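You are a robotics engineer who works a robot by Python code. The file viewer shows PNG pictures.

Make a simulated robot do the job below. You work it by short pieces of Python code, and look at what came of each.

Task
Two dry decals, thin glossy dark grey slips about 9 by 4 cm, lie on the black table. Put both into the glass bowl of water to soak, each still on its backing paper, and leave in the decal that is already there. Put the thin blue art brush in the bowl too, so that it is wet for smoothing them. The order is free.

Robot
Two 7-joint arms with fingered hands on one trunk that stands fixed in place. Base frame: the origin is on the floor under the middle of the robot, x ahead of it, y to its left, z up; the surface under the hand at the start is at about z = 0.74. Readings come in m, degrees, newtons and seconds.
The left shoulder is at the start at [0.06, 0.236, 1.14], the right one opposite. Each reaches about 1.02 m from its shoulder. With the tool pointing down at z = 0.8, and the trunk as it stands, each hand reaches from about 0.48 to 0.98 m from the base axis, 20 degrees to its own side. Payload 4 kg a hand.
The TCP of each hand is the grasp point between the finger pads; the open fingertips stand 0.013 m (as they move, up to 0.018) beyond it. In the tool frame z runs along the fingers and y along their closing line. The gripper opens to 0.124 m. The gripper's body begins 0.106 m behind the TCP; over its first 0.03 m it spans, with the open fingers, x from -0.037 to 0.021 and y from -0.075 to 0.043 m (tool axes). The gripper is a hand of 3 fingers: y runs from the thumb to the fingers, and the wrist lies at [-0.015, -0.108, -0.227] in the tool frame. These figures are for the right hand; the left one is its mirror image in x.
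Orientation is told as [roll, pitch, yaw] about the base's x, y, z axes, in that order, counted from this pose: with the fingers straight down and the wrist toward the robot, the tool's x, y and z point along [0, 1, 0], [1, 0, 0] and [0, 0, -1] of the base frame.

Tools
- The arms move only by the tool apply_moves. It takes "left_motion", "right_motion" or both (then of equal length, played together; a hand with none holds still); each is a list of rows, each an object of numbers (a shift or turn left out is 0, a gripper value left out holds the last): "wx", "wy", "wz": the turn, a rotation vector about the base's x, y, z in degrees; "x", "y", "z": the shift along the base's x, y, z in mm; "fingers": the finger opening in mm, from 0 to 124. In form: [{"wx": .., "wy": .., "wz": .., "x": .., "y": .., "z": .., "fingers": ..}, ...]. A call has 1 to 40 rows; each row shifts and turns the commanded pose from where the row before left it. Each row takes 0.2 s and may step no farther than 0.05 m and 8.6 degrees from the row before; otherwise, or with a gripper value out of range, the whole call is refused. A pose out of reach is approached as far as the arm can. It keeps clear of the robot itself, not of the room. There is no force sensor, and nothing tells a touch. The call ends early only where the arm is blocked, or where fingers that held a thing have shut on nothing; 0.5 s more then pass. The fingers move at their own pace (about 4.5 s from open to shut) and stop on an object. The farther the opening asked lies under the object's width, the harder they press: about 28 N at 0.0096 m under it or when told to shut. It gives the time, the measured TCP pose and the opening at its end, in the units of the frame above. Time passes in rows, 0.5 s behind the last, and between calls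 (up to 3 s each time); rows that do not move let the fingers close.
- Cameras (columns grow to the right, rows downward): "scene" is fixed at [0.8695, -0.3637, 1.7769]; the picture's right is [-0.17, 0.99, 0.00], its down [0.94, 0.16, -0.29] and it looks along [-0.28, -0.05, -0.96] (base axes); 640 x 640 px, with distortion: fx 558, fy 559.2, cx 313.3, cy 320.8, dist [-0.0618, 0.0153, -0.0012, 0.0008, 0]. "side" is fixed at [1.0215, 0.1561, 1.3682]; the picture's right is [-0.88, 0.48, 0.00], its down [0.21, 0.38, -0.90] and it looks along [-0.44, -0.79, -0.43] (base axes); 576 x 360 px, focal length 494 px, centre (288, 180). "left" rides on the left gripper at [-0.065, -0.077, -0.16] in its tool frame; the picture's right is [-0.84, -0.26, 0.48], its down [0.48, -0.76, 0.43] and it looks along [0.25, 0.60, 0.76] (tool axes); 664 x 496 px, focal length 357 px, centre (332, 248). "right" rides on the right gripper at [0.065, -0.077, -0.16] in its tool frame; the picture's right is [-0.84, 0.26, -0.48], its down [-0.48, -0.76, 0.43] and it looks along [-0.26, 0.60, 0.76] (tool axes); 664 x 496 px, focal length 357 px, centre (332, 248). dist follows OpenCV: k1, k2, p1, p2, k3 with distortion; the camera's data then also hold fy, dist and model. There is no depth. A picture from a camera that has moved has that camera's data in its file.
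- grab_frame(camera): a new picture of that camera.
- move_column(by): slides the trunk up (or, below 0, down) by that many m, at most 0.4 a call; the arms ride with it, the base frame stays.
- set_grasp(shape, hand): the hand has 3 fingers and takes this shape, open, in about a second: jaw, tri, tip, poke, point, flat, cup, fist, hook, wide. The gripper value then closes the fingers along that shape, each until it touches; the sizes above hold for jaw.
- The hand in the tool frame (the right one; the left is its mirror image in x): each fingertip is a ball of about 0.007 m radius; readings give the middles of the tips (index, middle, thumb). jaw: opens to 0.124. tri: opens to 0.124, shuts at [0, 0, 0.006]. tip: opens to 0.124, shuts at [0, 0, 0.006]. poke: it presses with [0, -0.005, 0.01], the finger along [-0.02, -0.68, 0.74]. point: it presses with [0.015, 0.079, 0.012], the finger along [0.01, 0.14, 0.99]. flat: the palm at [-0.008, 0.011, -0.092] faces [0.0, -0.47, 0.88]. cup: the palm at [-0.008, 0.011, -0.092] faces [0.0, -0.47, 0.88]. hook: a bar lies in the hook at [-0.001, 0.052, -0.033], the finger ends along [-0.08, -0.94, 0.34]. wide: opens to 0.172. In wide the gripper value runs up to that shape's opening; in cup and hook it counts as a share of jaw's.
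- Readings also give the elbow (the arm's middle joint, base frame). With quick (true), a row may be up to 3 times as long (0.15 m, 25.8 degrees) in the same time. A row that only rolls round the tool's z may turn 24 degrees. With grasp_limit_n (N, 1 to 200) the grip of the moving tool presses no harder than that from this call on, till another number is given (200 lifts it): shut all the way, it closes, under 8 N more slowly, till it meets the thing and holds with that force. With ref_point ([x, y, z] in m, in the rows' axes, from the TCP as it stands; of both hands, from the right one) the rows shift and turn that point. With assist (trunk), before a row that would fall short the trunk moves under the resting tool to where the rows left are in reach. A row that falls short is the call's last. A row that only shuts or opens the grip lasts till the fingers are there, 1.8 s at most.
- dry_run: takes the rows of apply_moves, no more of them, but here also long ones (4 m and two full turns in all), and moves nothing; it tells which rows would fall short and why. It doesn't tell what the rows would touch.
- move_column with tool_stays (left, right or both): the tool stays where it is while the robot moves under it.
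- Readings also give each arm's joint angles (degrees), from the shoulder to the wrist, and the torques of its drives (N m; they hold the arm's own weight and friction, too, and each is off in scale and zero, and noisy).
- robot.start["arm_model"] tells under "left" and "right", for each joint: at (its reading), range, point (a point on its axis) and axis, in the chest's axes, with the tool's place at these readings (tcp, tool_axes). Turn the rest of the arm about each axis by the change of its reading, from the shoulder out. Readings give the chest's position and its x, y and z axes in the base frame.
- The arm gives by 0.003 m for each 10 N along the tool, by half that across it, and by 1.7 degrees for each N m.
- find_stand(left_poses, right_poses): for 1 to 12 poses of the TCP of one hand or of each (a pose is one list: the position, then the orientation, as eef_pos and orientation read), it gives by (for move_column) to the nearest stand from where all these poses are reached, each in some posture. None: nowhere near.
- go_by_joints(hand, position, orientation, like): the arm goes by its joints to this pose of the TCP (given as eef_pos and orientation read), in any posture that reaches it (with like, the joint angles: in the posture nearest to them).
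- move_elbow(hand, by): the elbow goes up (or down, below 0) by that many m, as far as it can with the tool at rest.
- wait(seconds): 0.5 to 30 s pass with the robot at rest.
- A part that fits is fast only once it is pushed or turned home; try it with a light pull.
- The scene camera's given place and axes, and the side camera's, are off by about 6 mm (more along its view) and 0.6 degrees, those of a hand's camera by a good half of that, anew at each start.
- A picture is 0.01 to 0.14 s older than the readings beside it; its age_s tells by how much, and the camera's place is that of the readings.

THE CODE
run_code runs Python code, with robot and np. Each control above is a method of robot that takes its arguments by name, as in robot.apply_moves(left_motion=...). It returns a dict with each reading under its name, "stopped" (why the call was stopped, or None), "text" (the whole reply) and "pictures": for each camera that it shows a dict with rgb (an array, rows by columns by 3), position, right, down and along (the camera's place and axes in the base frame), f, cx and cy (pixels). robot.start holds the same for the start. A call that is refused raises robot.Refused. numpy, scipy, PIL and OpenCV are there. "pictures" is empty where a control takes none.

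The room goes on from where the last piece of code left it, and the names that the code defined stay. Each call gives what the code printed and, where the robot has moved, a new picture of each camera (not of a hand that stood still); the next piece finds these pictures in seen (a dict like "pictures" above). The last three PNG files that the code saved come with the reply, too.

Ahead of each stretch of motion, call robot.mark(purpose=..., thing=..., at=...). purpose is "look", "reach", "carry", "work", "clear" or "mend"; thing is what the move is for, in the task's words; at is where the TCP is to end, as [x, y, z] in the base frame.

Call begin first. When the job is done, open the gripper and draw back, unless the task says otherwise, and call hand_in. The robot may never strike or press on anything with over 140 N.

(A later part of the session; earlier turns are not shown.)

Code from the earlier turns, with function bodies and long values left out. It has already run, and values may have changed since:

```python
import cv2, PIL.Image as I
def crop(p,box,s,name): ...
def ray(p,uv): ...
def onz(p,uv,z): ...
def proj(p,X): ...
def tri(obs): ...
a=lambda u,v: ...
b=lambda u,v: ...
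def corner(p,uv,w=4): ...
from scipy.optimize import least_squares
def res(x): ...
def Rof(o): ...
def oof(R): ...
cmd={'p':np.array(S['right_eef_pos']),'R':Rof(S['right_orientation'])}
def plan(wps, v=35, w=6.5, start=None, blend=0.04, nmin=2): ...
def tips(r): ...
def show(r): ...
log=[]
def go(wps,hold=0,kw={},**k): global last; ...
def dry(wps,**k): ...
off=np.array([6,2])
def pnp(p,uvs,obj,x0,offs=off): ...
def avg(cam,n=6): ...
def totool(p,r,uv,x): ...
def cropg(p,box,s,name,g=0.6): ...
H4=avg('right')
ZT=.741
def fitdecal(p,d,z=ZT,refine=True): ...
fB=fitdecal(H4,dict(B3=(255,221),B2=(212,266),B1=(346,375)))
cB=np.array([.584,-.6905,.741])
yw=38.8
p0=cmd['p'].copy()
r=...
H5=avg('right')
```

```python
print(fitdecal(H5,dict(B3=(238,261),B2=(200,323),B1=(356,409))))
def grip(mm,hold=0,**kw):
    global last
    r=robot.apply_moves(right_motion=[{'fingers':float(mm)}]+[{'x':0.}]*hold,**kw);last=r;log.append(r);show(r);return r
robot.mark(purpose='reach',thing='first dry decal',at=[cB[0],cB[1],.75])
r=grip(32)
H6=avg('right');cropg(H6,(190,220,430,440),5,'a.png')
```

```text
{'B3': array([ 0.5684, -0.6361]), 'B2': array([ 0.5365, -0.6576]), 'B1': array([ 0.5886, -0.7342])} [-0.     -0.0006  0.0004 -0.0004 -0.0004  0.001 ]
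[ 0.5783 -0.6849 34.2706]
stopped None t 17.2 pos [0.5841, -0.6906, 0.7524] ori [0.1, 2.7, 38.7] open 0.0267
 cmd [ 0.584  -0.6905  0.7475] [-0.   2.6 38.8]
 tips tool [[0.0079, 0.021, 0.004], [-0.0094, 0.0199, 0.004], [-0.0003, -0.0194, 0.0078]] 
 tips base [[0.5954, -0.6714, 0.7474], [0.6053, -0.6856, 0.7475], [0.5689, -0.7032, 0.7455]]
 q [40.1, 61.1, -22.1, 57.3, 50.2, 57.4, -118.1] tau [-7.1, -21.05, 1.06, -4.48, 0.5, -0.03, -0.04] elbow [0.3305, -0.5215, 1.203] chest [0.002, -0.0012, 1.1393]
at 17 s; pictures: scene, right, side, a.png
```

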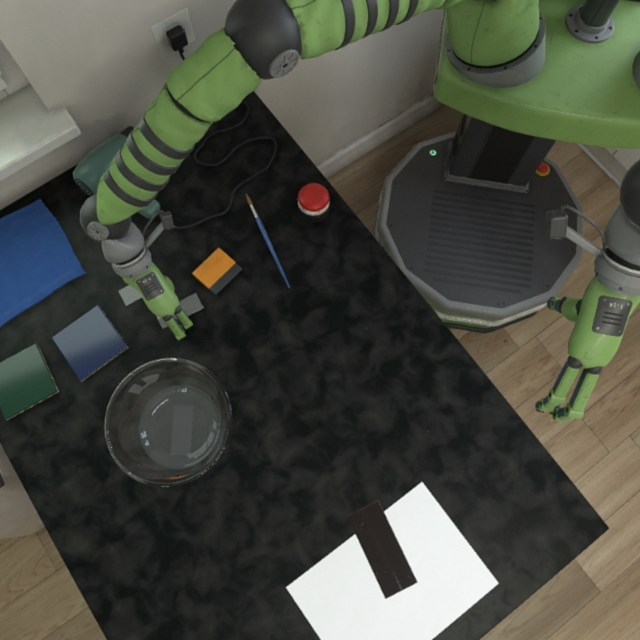

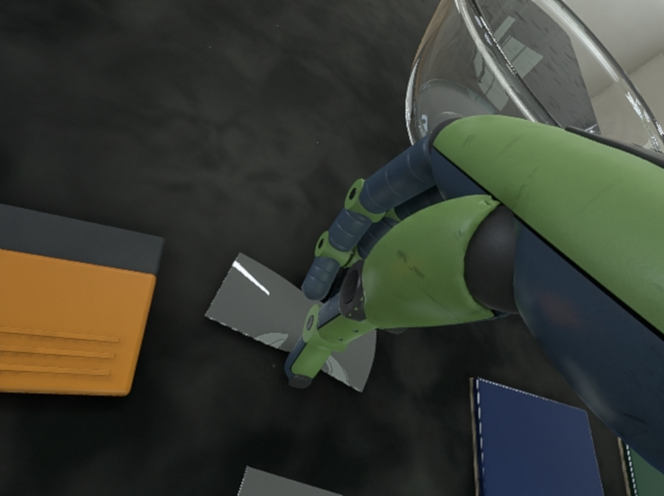

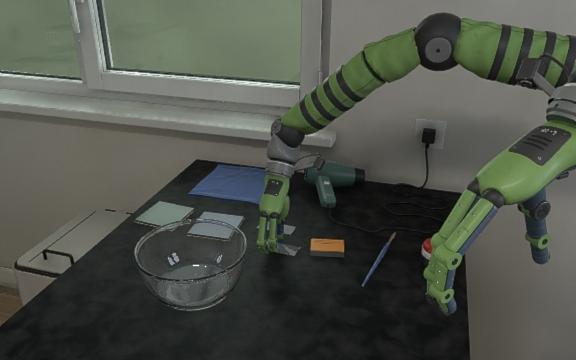

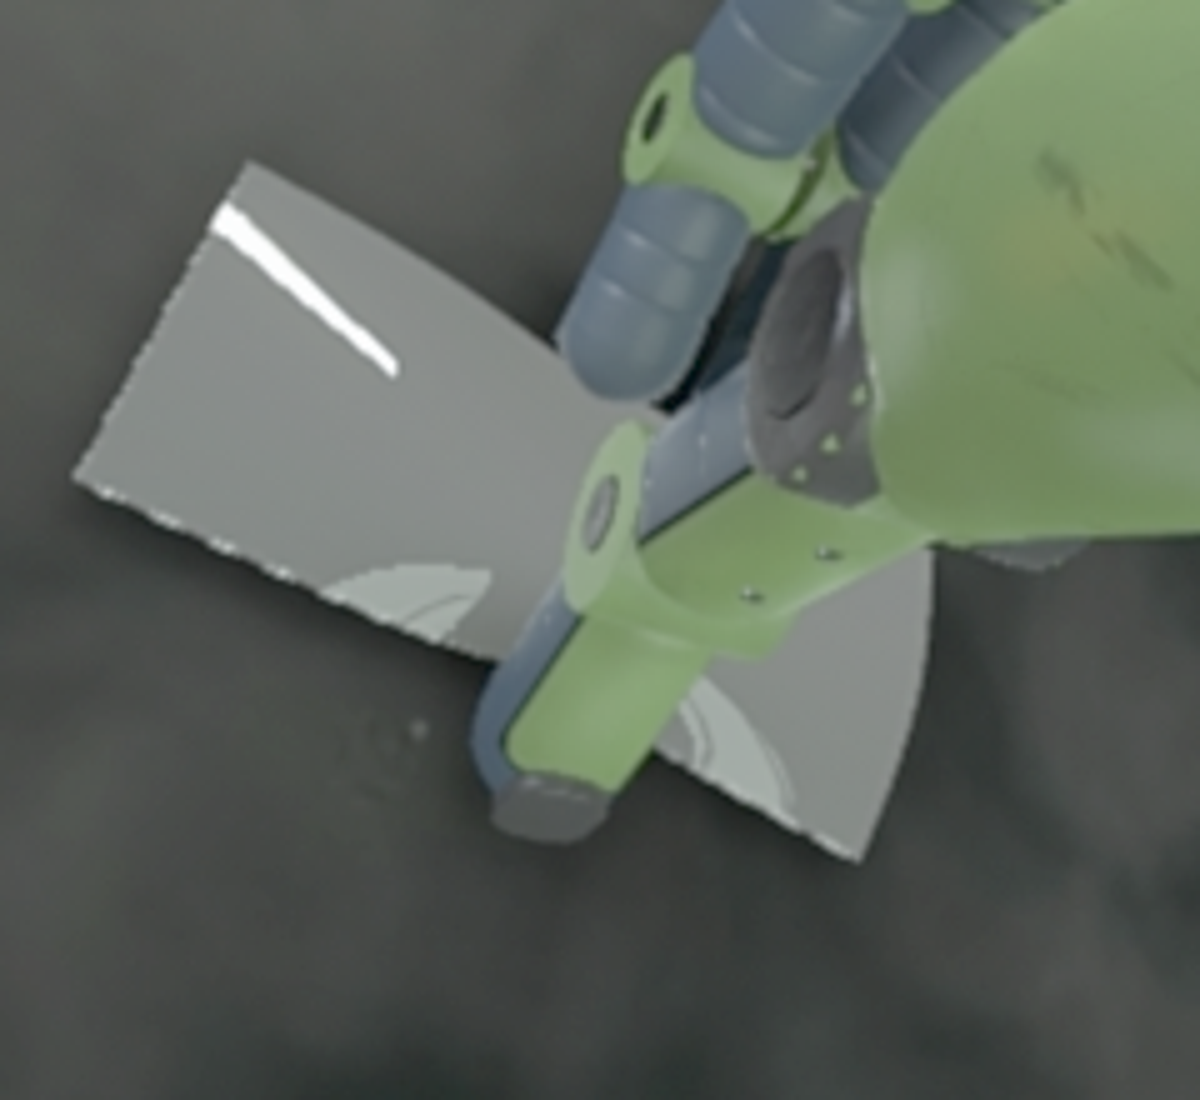

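```python
sd=avg('side');sc=avg('scene')
cropg(sd,(245,215,315,265),14,'a.png');cropg(sc,(135,275,220,350),11,'b.png')
cropg(H6,(250,260,390,400),8,'c.png')
print(fitdecal(H6,dict(B3=(239,252),B2=(204,315),B1=(362,392))))
```

```text
{'B3': array([ 0.5693, -0.6341]), 'B2': array([ 0.5382, -0.6577]), 'B1': array([ 0.5953, -0.7311])} [-0.0002 -0.0007  0.0008 -0.0004 -0.0006  0.001 ]
[ 0.5819 -0.6824 37.7435]
at 17 s; pictures: a.png, b.png, c.png
```

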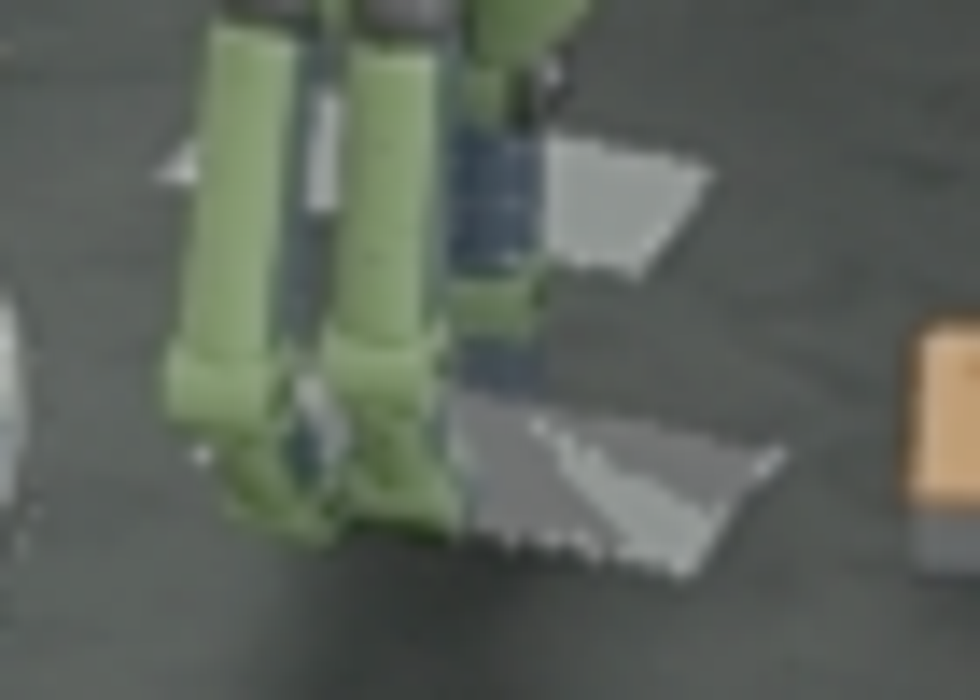

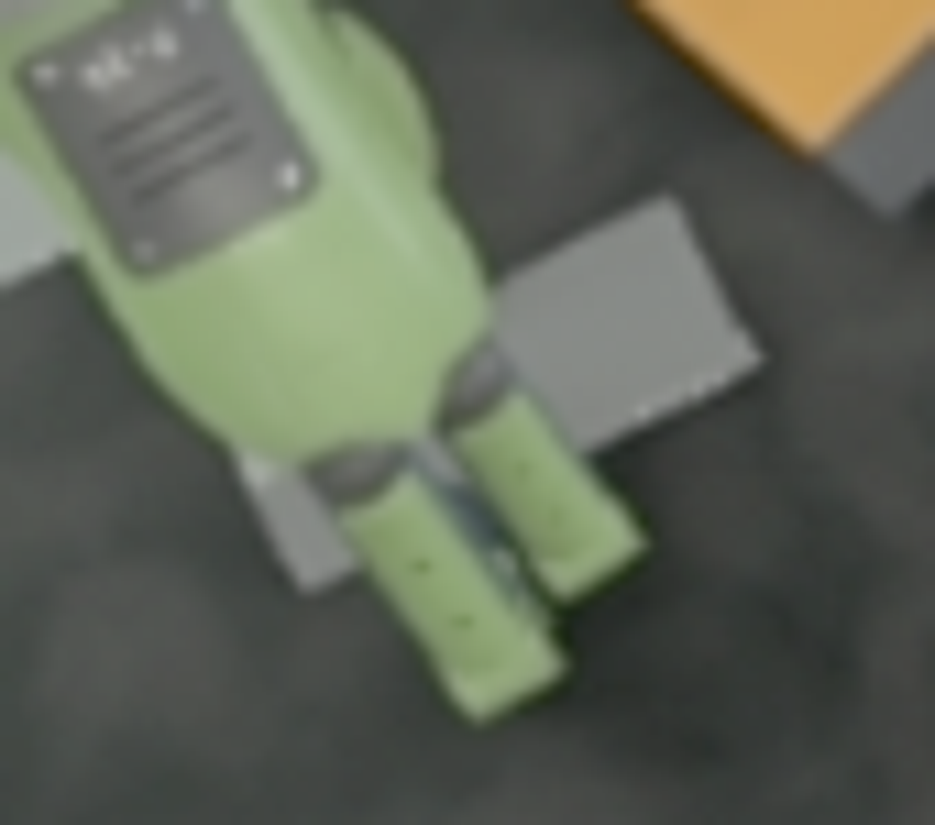

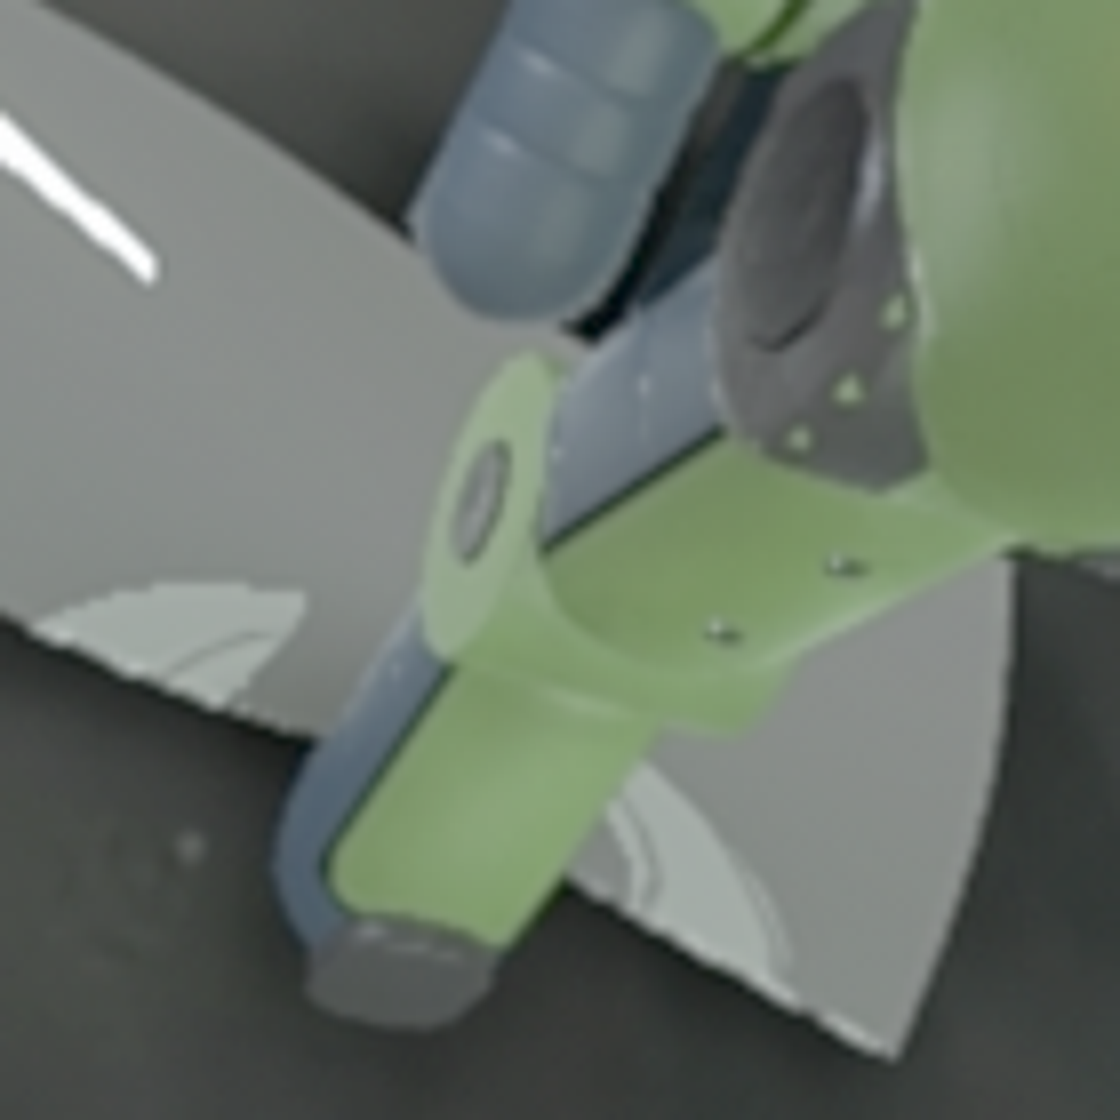

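```python
r=grip(20)
H7=avg('right');cropg(H7,(190,220,430,440),5,'a.png')
sd=avg('side');cropg(sd,(245,215,315,265),14,'b.png')
```

```text
stopped None t 18.2 pos [0.5843, -0.6894, 0.7512] ori [-0.1, 2.8, 38.6] open 0.0148
 cmd [ 0.584  -0.6905  0.7475] [-0.   2.6 38.8]
 tips tool [[0.0071, 0.0132, 0.0032], [-0.0089, 0.0137, 0.0039], [-0.0013, -0.0136, 0.007]] 
 tips base [[0.5901, -0.6757, 0.7473], [0.6004, -0.6879, 0.7467], [0.5742, -0.6991, 0.7449]]
 q [40.1, 61.1, -22.1, 57.4, 50.2, 57.3, -118.2] tau [-8.33, -21.9, 1.06, -4.04, 0.59, 0.03, -0.02] elbow [0.3305, -0.5215, 1.203] chest [0.0021, -0.0012, 1.1393]
at 18 s; pictures: scene, right, side, a.png, b.png
```

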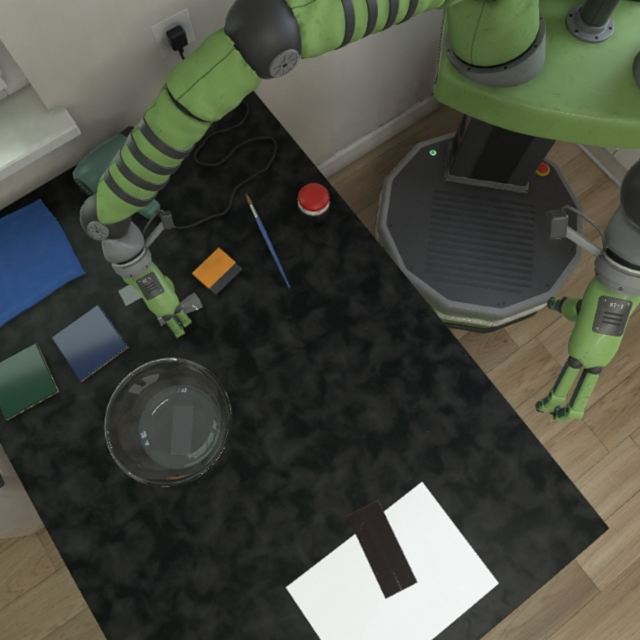

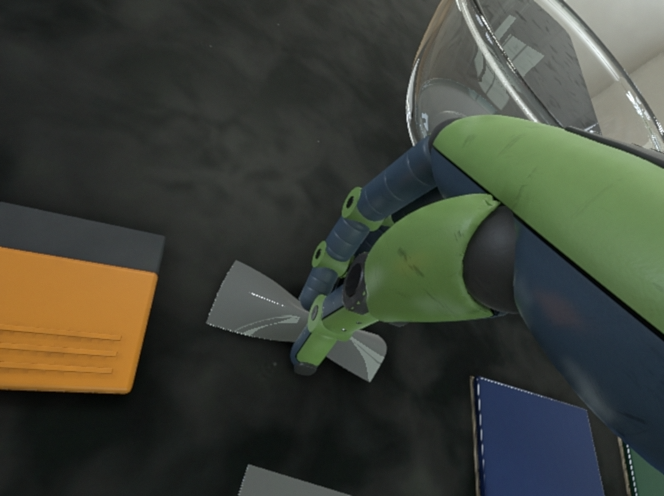

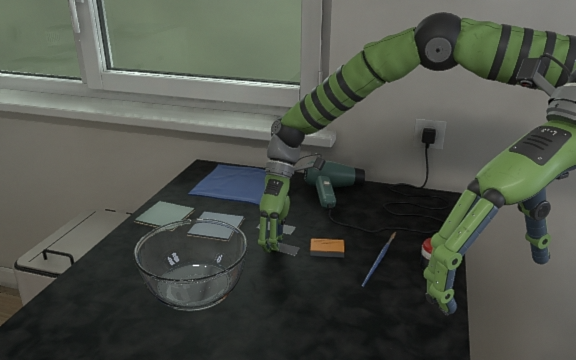

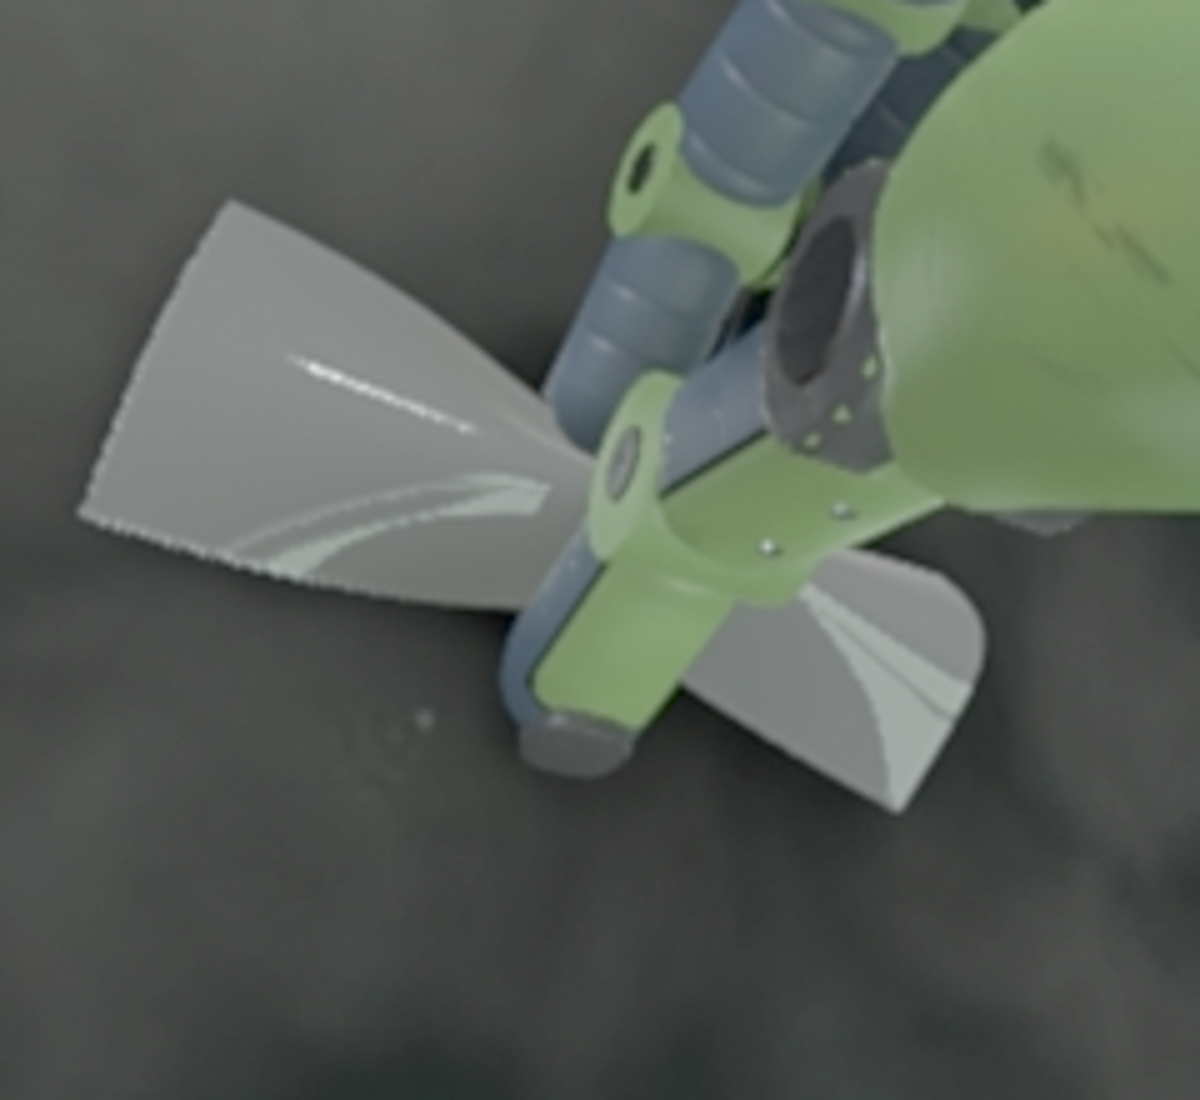

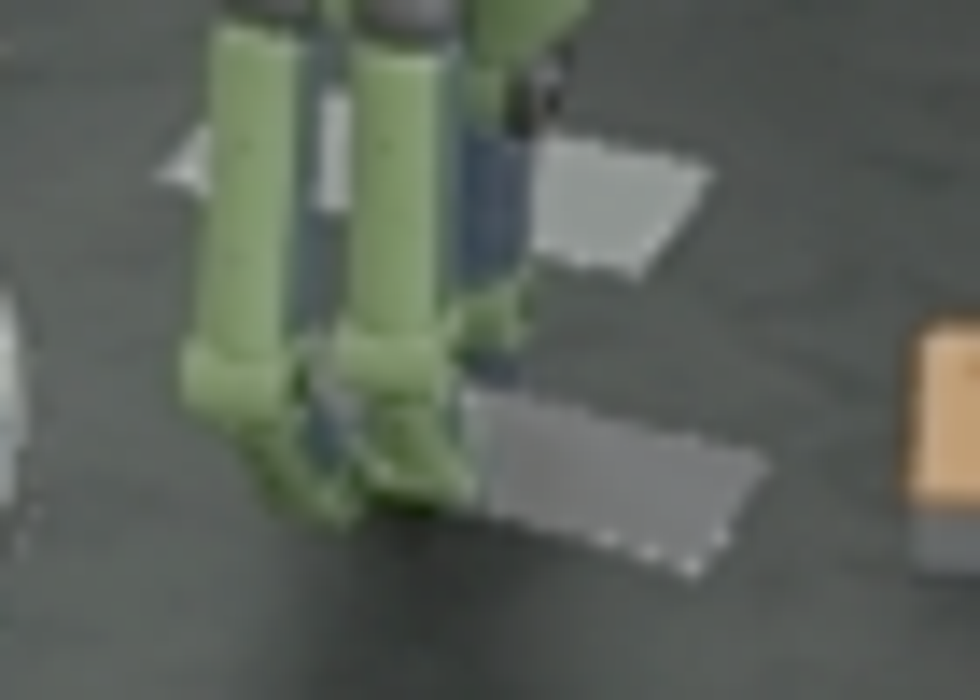

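```python
BW=np.array([.801,-.620])
robot.mark(purpose='carry',thing='first dry decal',at=[BW[0],BW[1],.79])
r=go([([cB[0],cB[1],.78],cmd['R'],14)],v=7)
H8=avg('right');cropg(H8,(190,220,430,440),5,'a.png')
sd=avg('side');cropg(sd,(245,205,315,265),14,'b.png')
```

```text
stopped None t 20.2 pos [0.5854, -0.6895, 0.7804] ori [0.1, 2.4, 38.8] open 0.0142
 cmd [ 0.584  -0.6905  0.78  ] [-0.   2.6 38.8]
 tips tool [[0.0089, 0.0136, 0.0048], [-0.0089, 0.0137, 0.0039], [-0.0003, -0.015, 0.0076]] 
 tips base [[0.5903, -0.6742, 0.7751], [0.6015, -0.688, 0.7759], [0.5737, -0.6993, 0.7734]]
 q [39.1, 57.9, -22.1, 59.7, 49.2, 58.2, -117.3] tau [-7.66, -28.96, 0.12, -6.62, 0.56, 0.42, 0.14] elbow [0.3271, -0.5155, 1.2286] chest [0.0028, -0.0017, 1.1393]
at 20 s; pictures: scene, right, side, a.png, b.png
```

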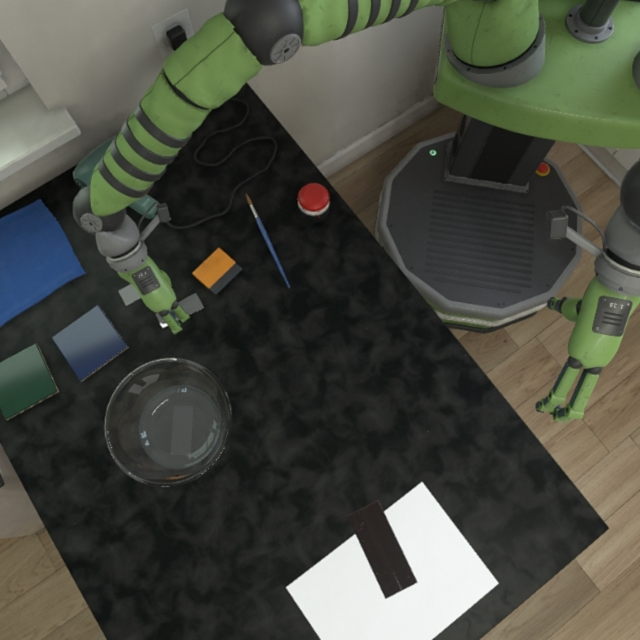

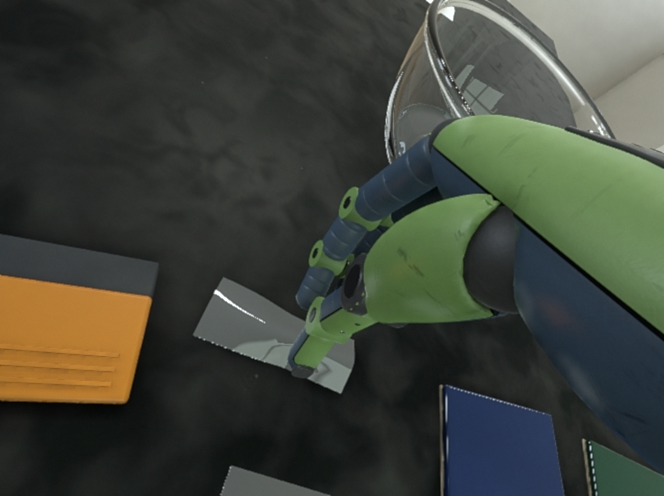

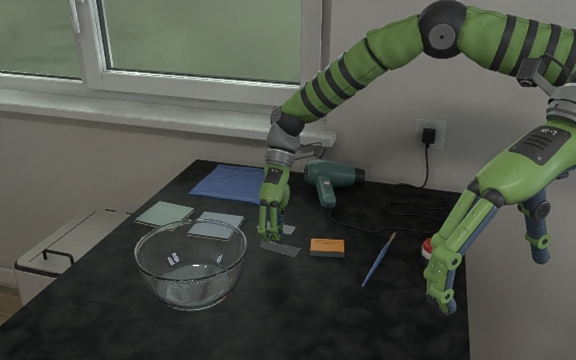

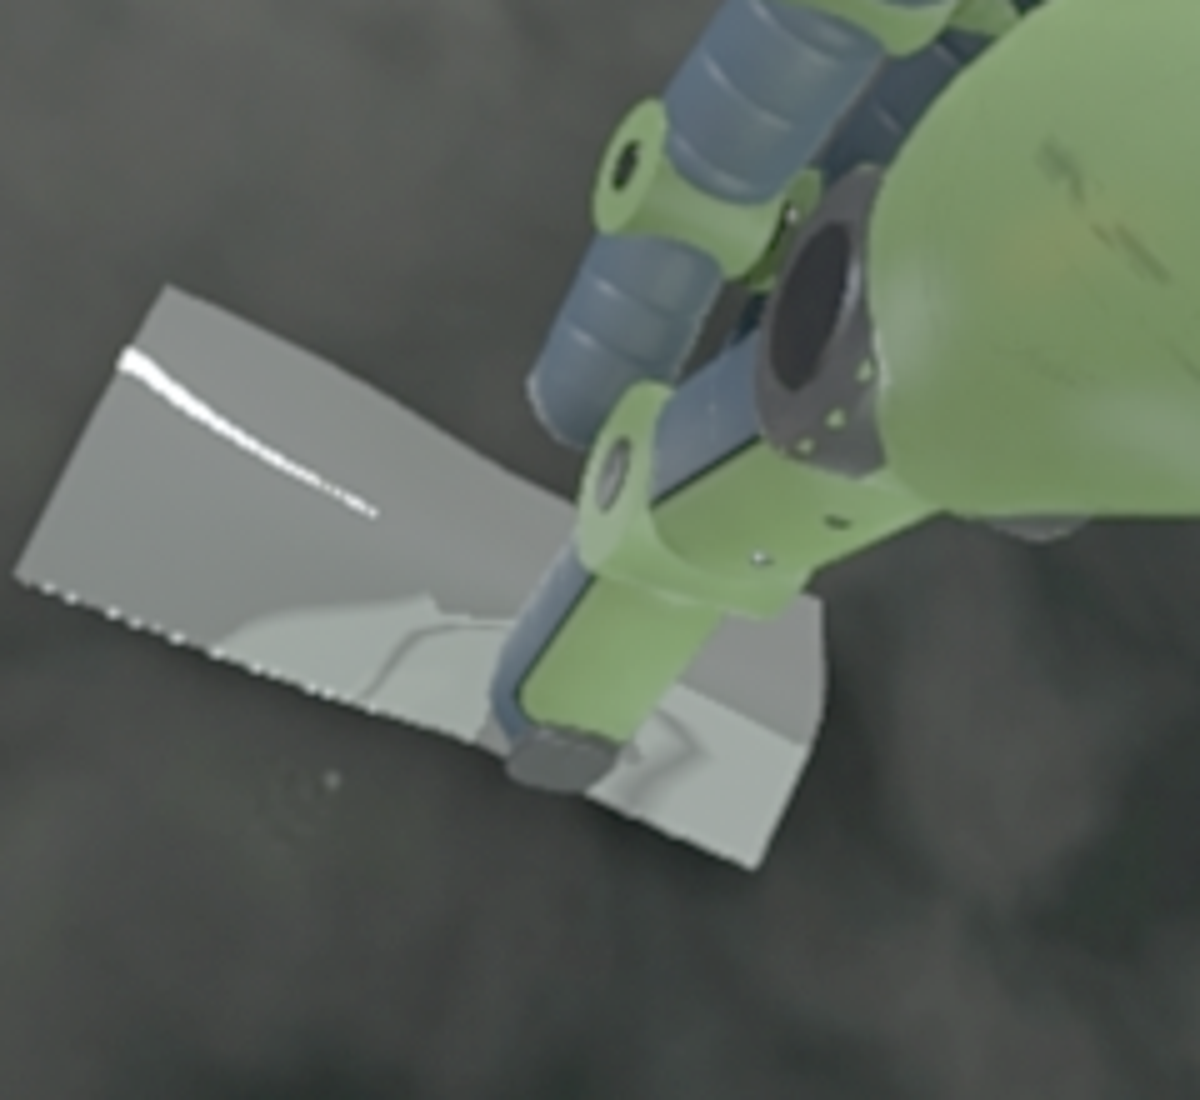

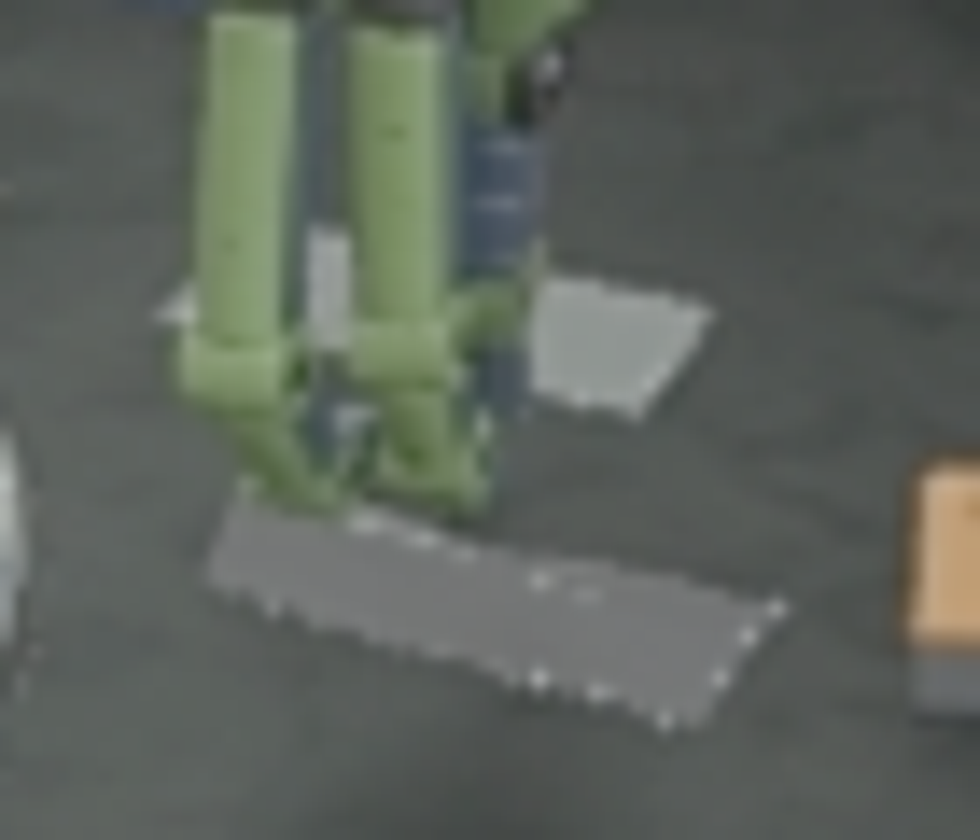

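```python
off=np.array([6,4]);ZT=.740
fB=fitdecal(H8,dict(B3=(223,277),B2=(193,335),B1=(341,394)),z=ZT);print(fB)
for uv in [(158,262),(152,297),(128,403)]: print(onz(H8,np.array(uv)+off,.746))
sc=avg('scene')
cropg(sc,(135,275,220,350),11,'b.png')
# top-down rectified hand view
def topdown(p,c,half=.1,z=.740,s=5000,offs=None,marks=(),name='a.png'):
    n=int(2*half*s);g=(np.arange(n)-n/2)/s
    X=np.stack(np.meshgrid(c[0]+g,c[1]-g),-1).reshape(-1,2);X=np.c_[X,np.full(len(X),z)]
    uv=(proj(p,X)-(off if offs is None else offs)).reshape(n,n,2).astype(np.float32)
    im=cv2.remap((255*(p['rgb']/255.)**.6).astype(np.uint8),uv[...,0],uv[...,1],cv2.INTER_CUBIC)
    for m in marks: cv2.circle(im,(int(n/2+(m[0]-c[0])*s),int(n/2-(m[1]-c[1])*s)),int(.007*s),(255,0,0),1)
    I.fromarray(im).save(name)
yw=fB[2]-90;Rn=Rof([0,1.2,yw]);cB=np.r_[fB[:2],.74]
topdown(H8,cB,marks=[cB+Rn@t for t in ([.008,.053,0],[-.009,.053,0],[0,-.053,0])])
```

```text
{'B3': array([ 0.5647, -0.6368]), 'B2': array([ 0.5357, -0.6604]), 'B1': array([ 0.5975, -0.7309])} [ 0.0002  0.0003  0.0007 -0.0013 -0.0009  0.001 ]
[ 0.5808 -0.6832 41.4198]
[ 0.5341 -0.6179  0.746 ]
[ 0.5245 -0.6347  0.746 ]
[ 0.4978 -0.6764  0.746 ]
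at 20 s; pictures: b.png, a.png
```

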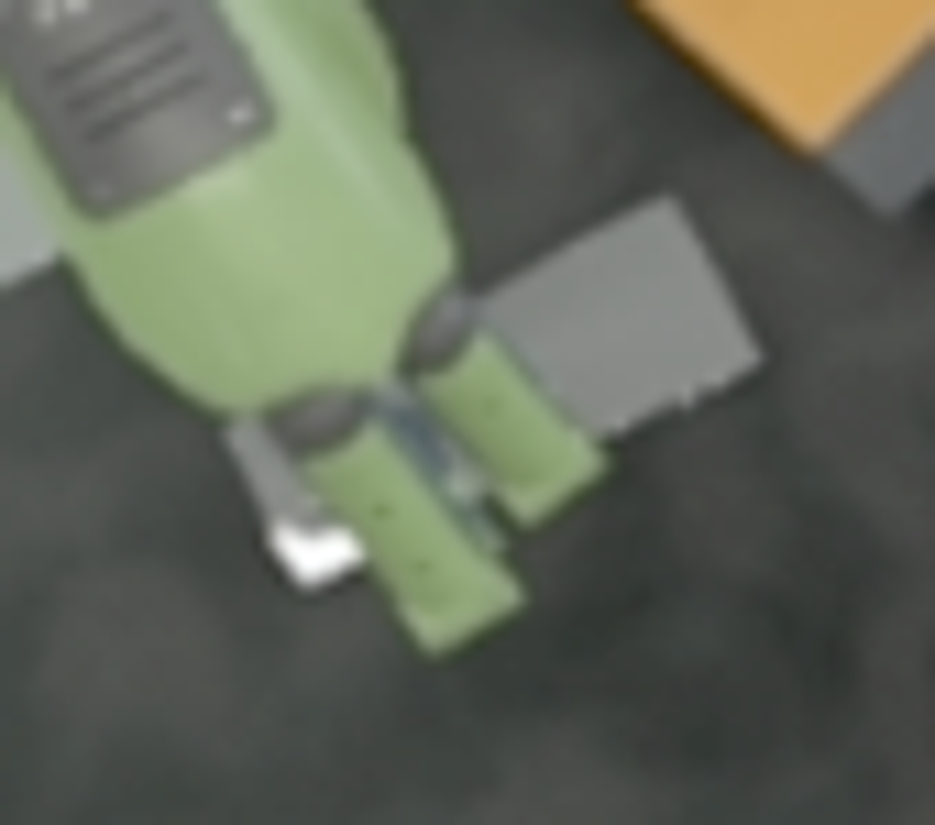

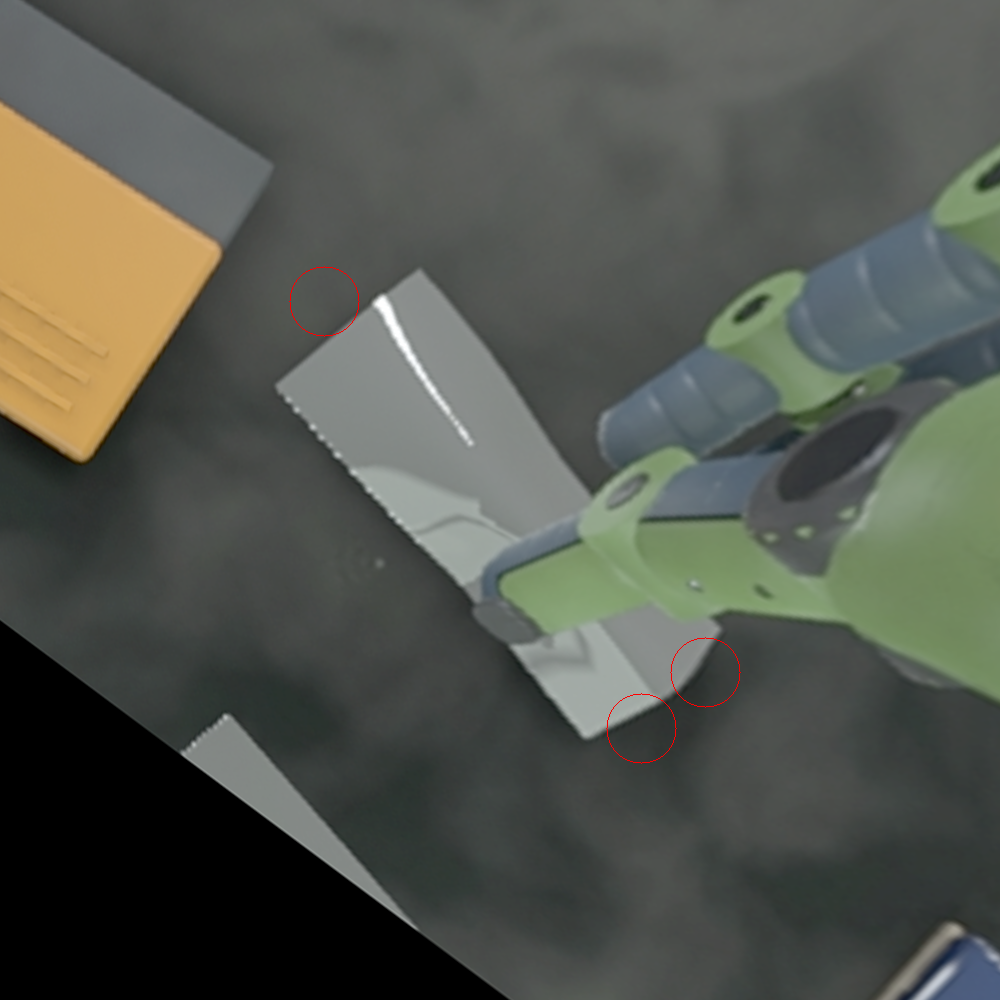

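```python
cB=np.array([.581,-.6844,.74]);yw=-49.6
robot.mark(purpose='mend',thing='first dry decal',at=[cB[0],cB[1],.749])
w=[([cB[0],cB[1],.772],Rof([0,1.0,yw]),96)]
dry(w,w=7.5)
r=go(w,w=7.5)
H9=avg('right');cropg(H9,(190,190,450,490),4,'b.png')
topdown(H9,cB,marks=tips(r))
```

```text
14 every row is in reach
right fingertips at the last pose, as now bent (base frame): [[0.597, -0.688, 0.767], [0.583, -0.7, 0.768], [0.571, -0.672, 0.764]]
stopped None t 23.6 pos [0.5804, -0.6838, 0.7725] ori [-0.2, 0.8, -49.5] open 0.0963
 cmd [ 0.581  -0.6844  0.772 ] [  0.    1.  -49.6]
 tips tool [[0.0082, 0.0547, 0.0047], [-0.0093, 0.0549, 0.0042], [-0.0001, -0.056, 0.0033]] 
 tips base [[0.6221, -0.72, 0.767], [0.6089, -0.7315, 0.7676], [0.5439, -0.6413, 0.77]]
 q [15.6, 53.9, -40.5, 91.1, 140.6, 8.6, -121.2] tau [-8.55, -23.22, -3.01, -5.6, 0.34, 0.31, 0.16] elbow [0.3788, -0.4177, 1.2992] chest [0.0029, -0.0013, 1.1399]
at 24 s; pictures: scene, right, side, b.png, a.png
```

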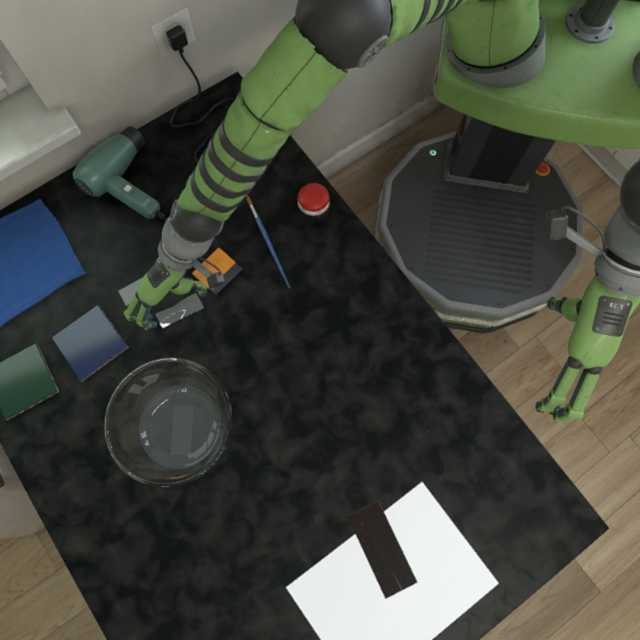

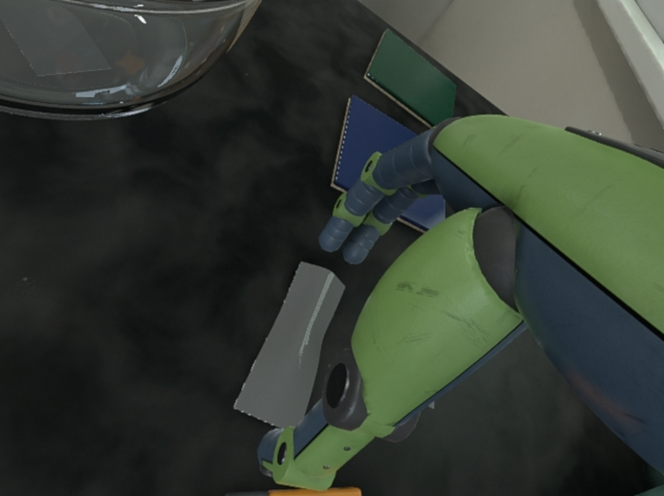

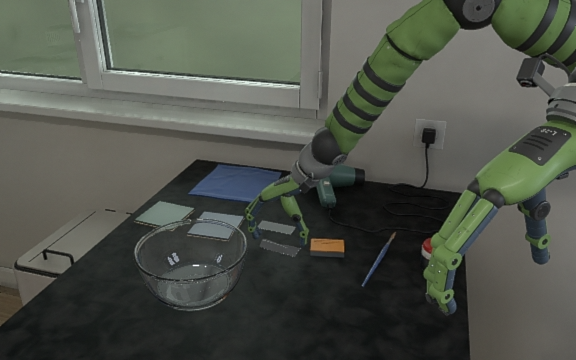

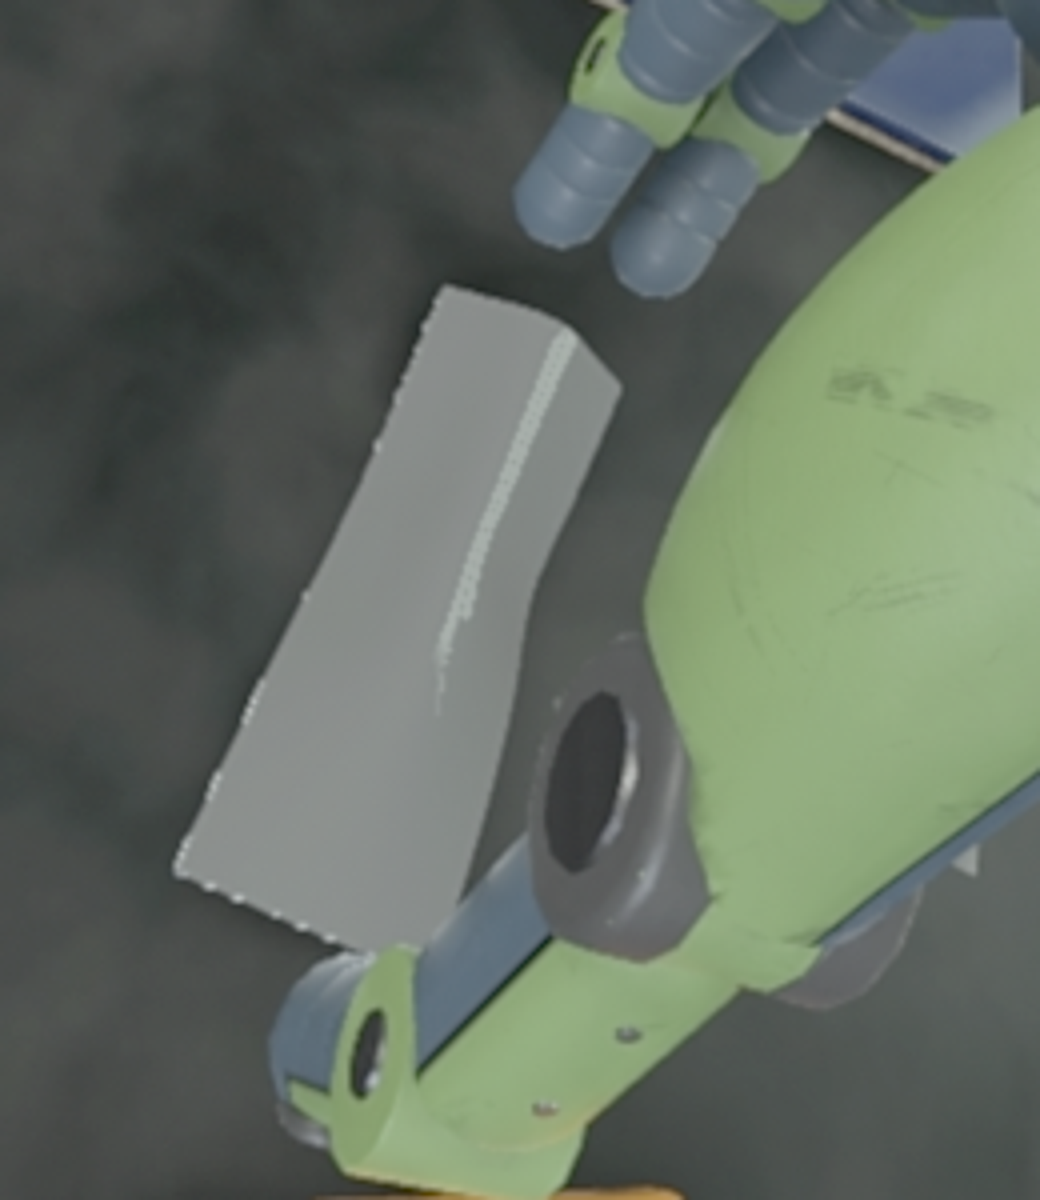

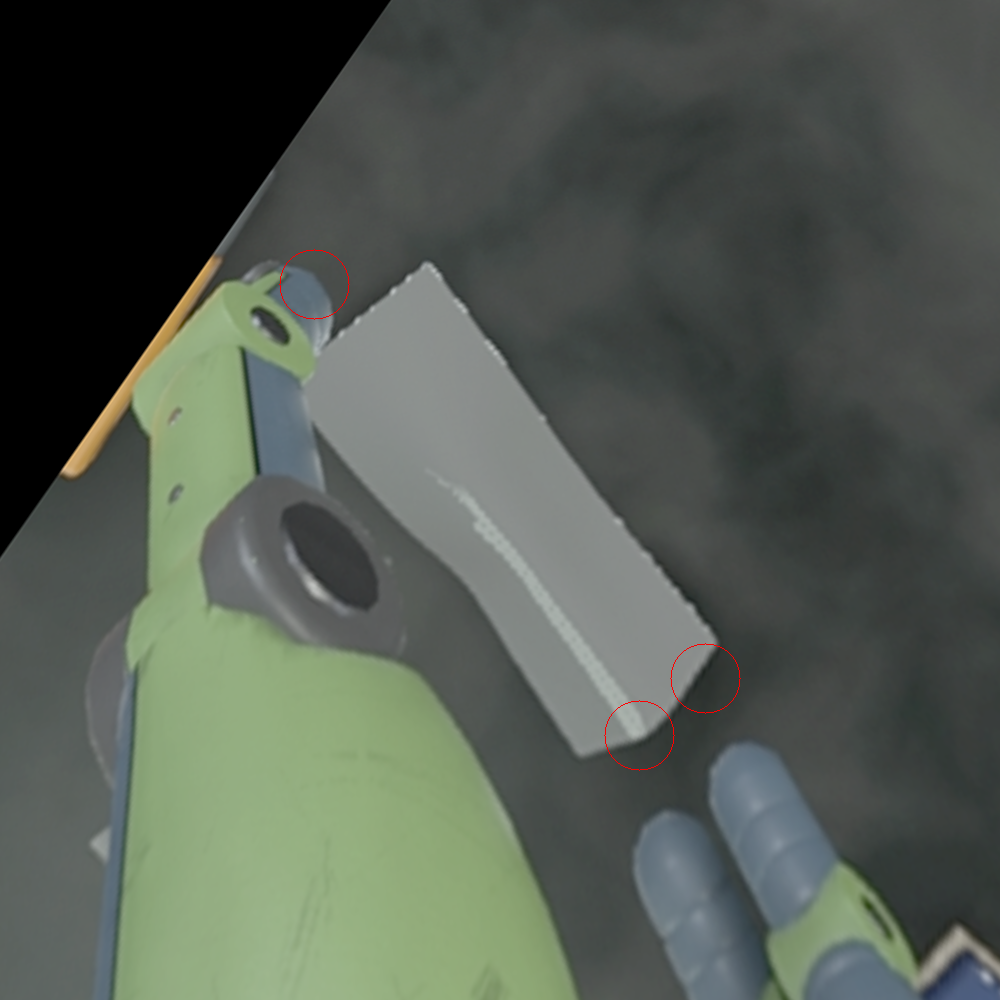

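```python
cB=np.array([.5825,-.6865,.74])
robot.mark(purpose='reach',thing='first dry decal',at=[cB[0],cB[1],.748])
r=go([([cB[0],cB[1],.7478],Rof([0,0,yw]),None)],v=8)
r=go([([cB[0],cB[1],.7482],Rof([0,1.0,yw]),66)],nmin=5)
H10=avg('right');cropg(H10,(190,190,450,490),4,'a.png')
sd=avg('side');cropg(sd,(240,200,320,265),12,'b.png')
```

```text
stopped None t 25.1 pos [0.5836, -0.6854, 0.7515] ori [0.1, -0.4, -49.6] open 0.0949
 cmd [ 0.5825 -0.6865  0.7478] [  0.    0.  -49.6]
 tips tool [[0.0082, 0.0547, 0.0047], [-0.0089, 0.0538, 0.0046], [-0.0001, -0.056, 0.0033]] 
 tips base [[0.6253, -0.7218, 0.7472], [0.6117, -0.7322, 0.7473], [0.5472, -0.6428, 0.7478]]
 q [14.8, 58.0, -43.5, 89.9, 142.9, 12.1, -119.9] tau [-6.82, -20.19, -2.8, -3.53, 0.19, -0.03, 0.08] elbow [0.3929, -0.4124, 1.2774] chest [0.0028, -0.0007, 1.1403]
stopped None t 26.7 pos [0.5824, -0.6848, 0.7524] ori [-0.1, 1.2, -49.5] open 0.0581
 cmd [ 0.5825 -0.6865  0.7482] [  0.    1.  -49.6]
 tips tool [[0.0066, 0.0278, 0.0043], [-0.0092, 0.0312, 0.0039], [0.0004, -0.0416, 0.0065]] 
 tips base [[0.6054, -0.7016, 0.7475], [0.5956, -0.7144, 0.7479], [0.5556, -0.6528, 0.7468]]
 q [17.3, 56.4, -39.6, 88.8, 139.7, 8.8, -119.7] tau [-5.81, -19.94, -2.31, -3.73, 0.11, 0.07, 0.01] elbow [0.3838, -0.4221, 1.2785] chest [0.0027, -0.0006, 1.1402]
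at 27 s; pictures: scene, right, side, a.png, b.png
```

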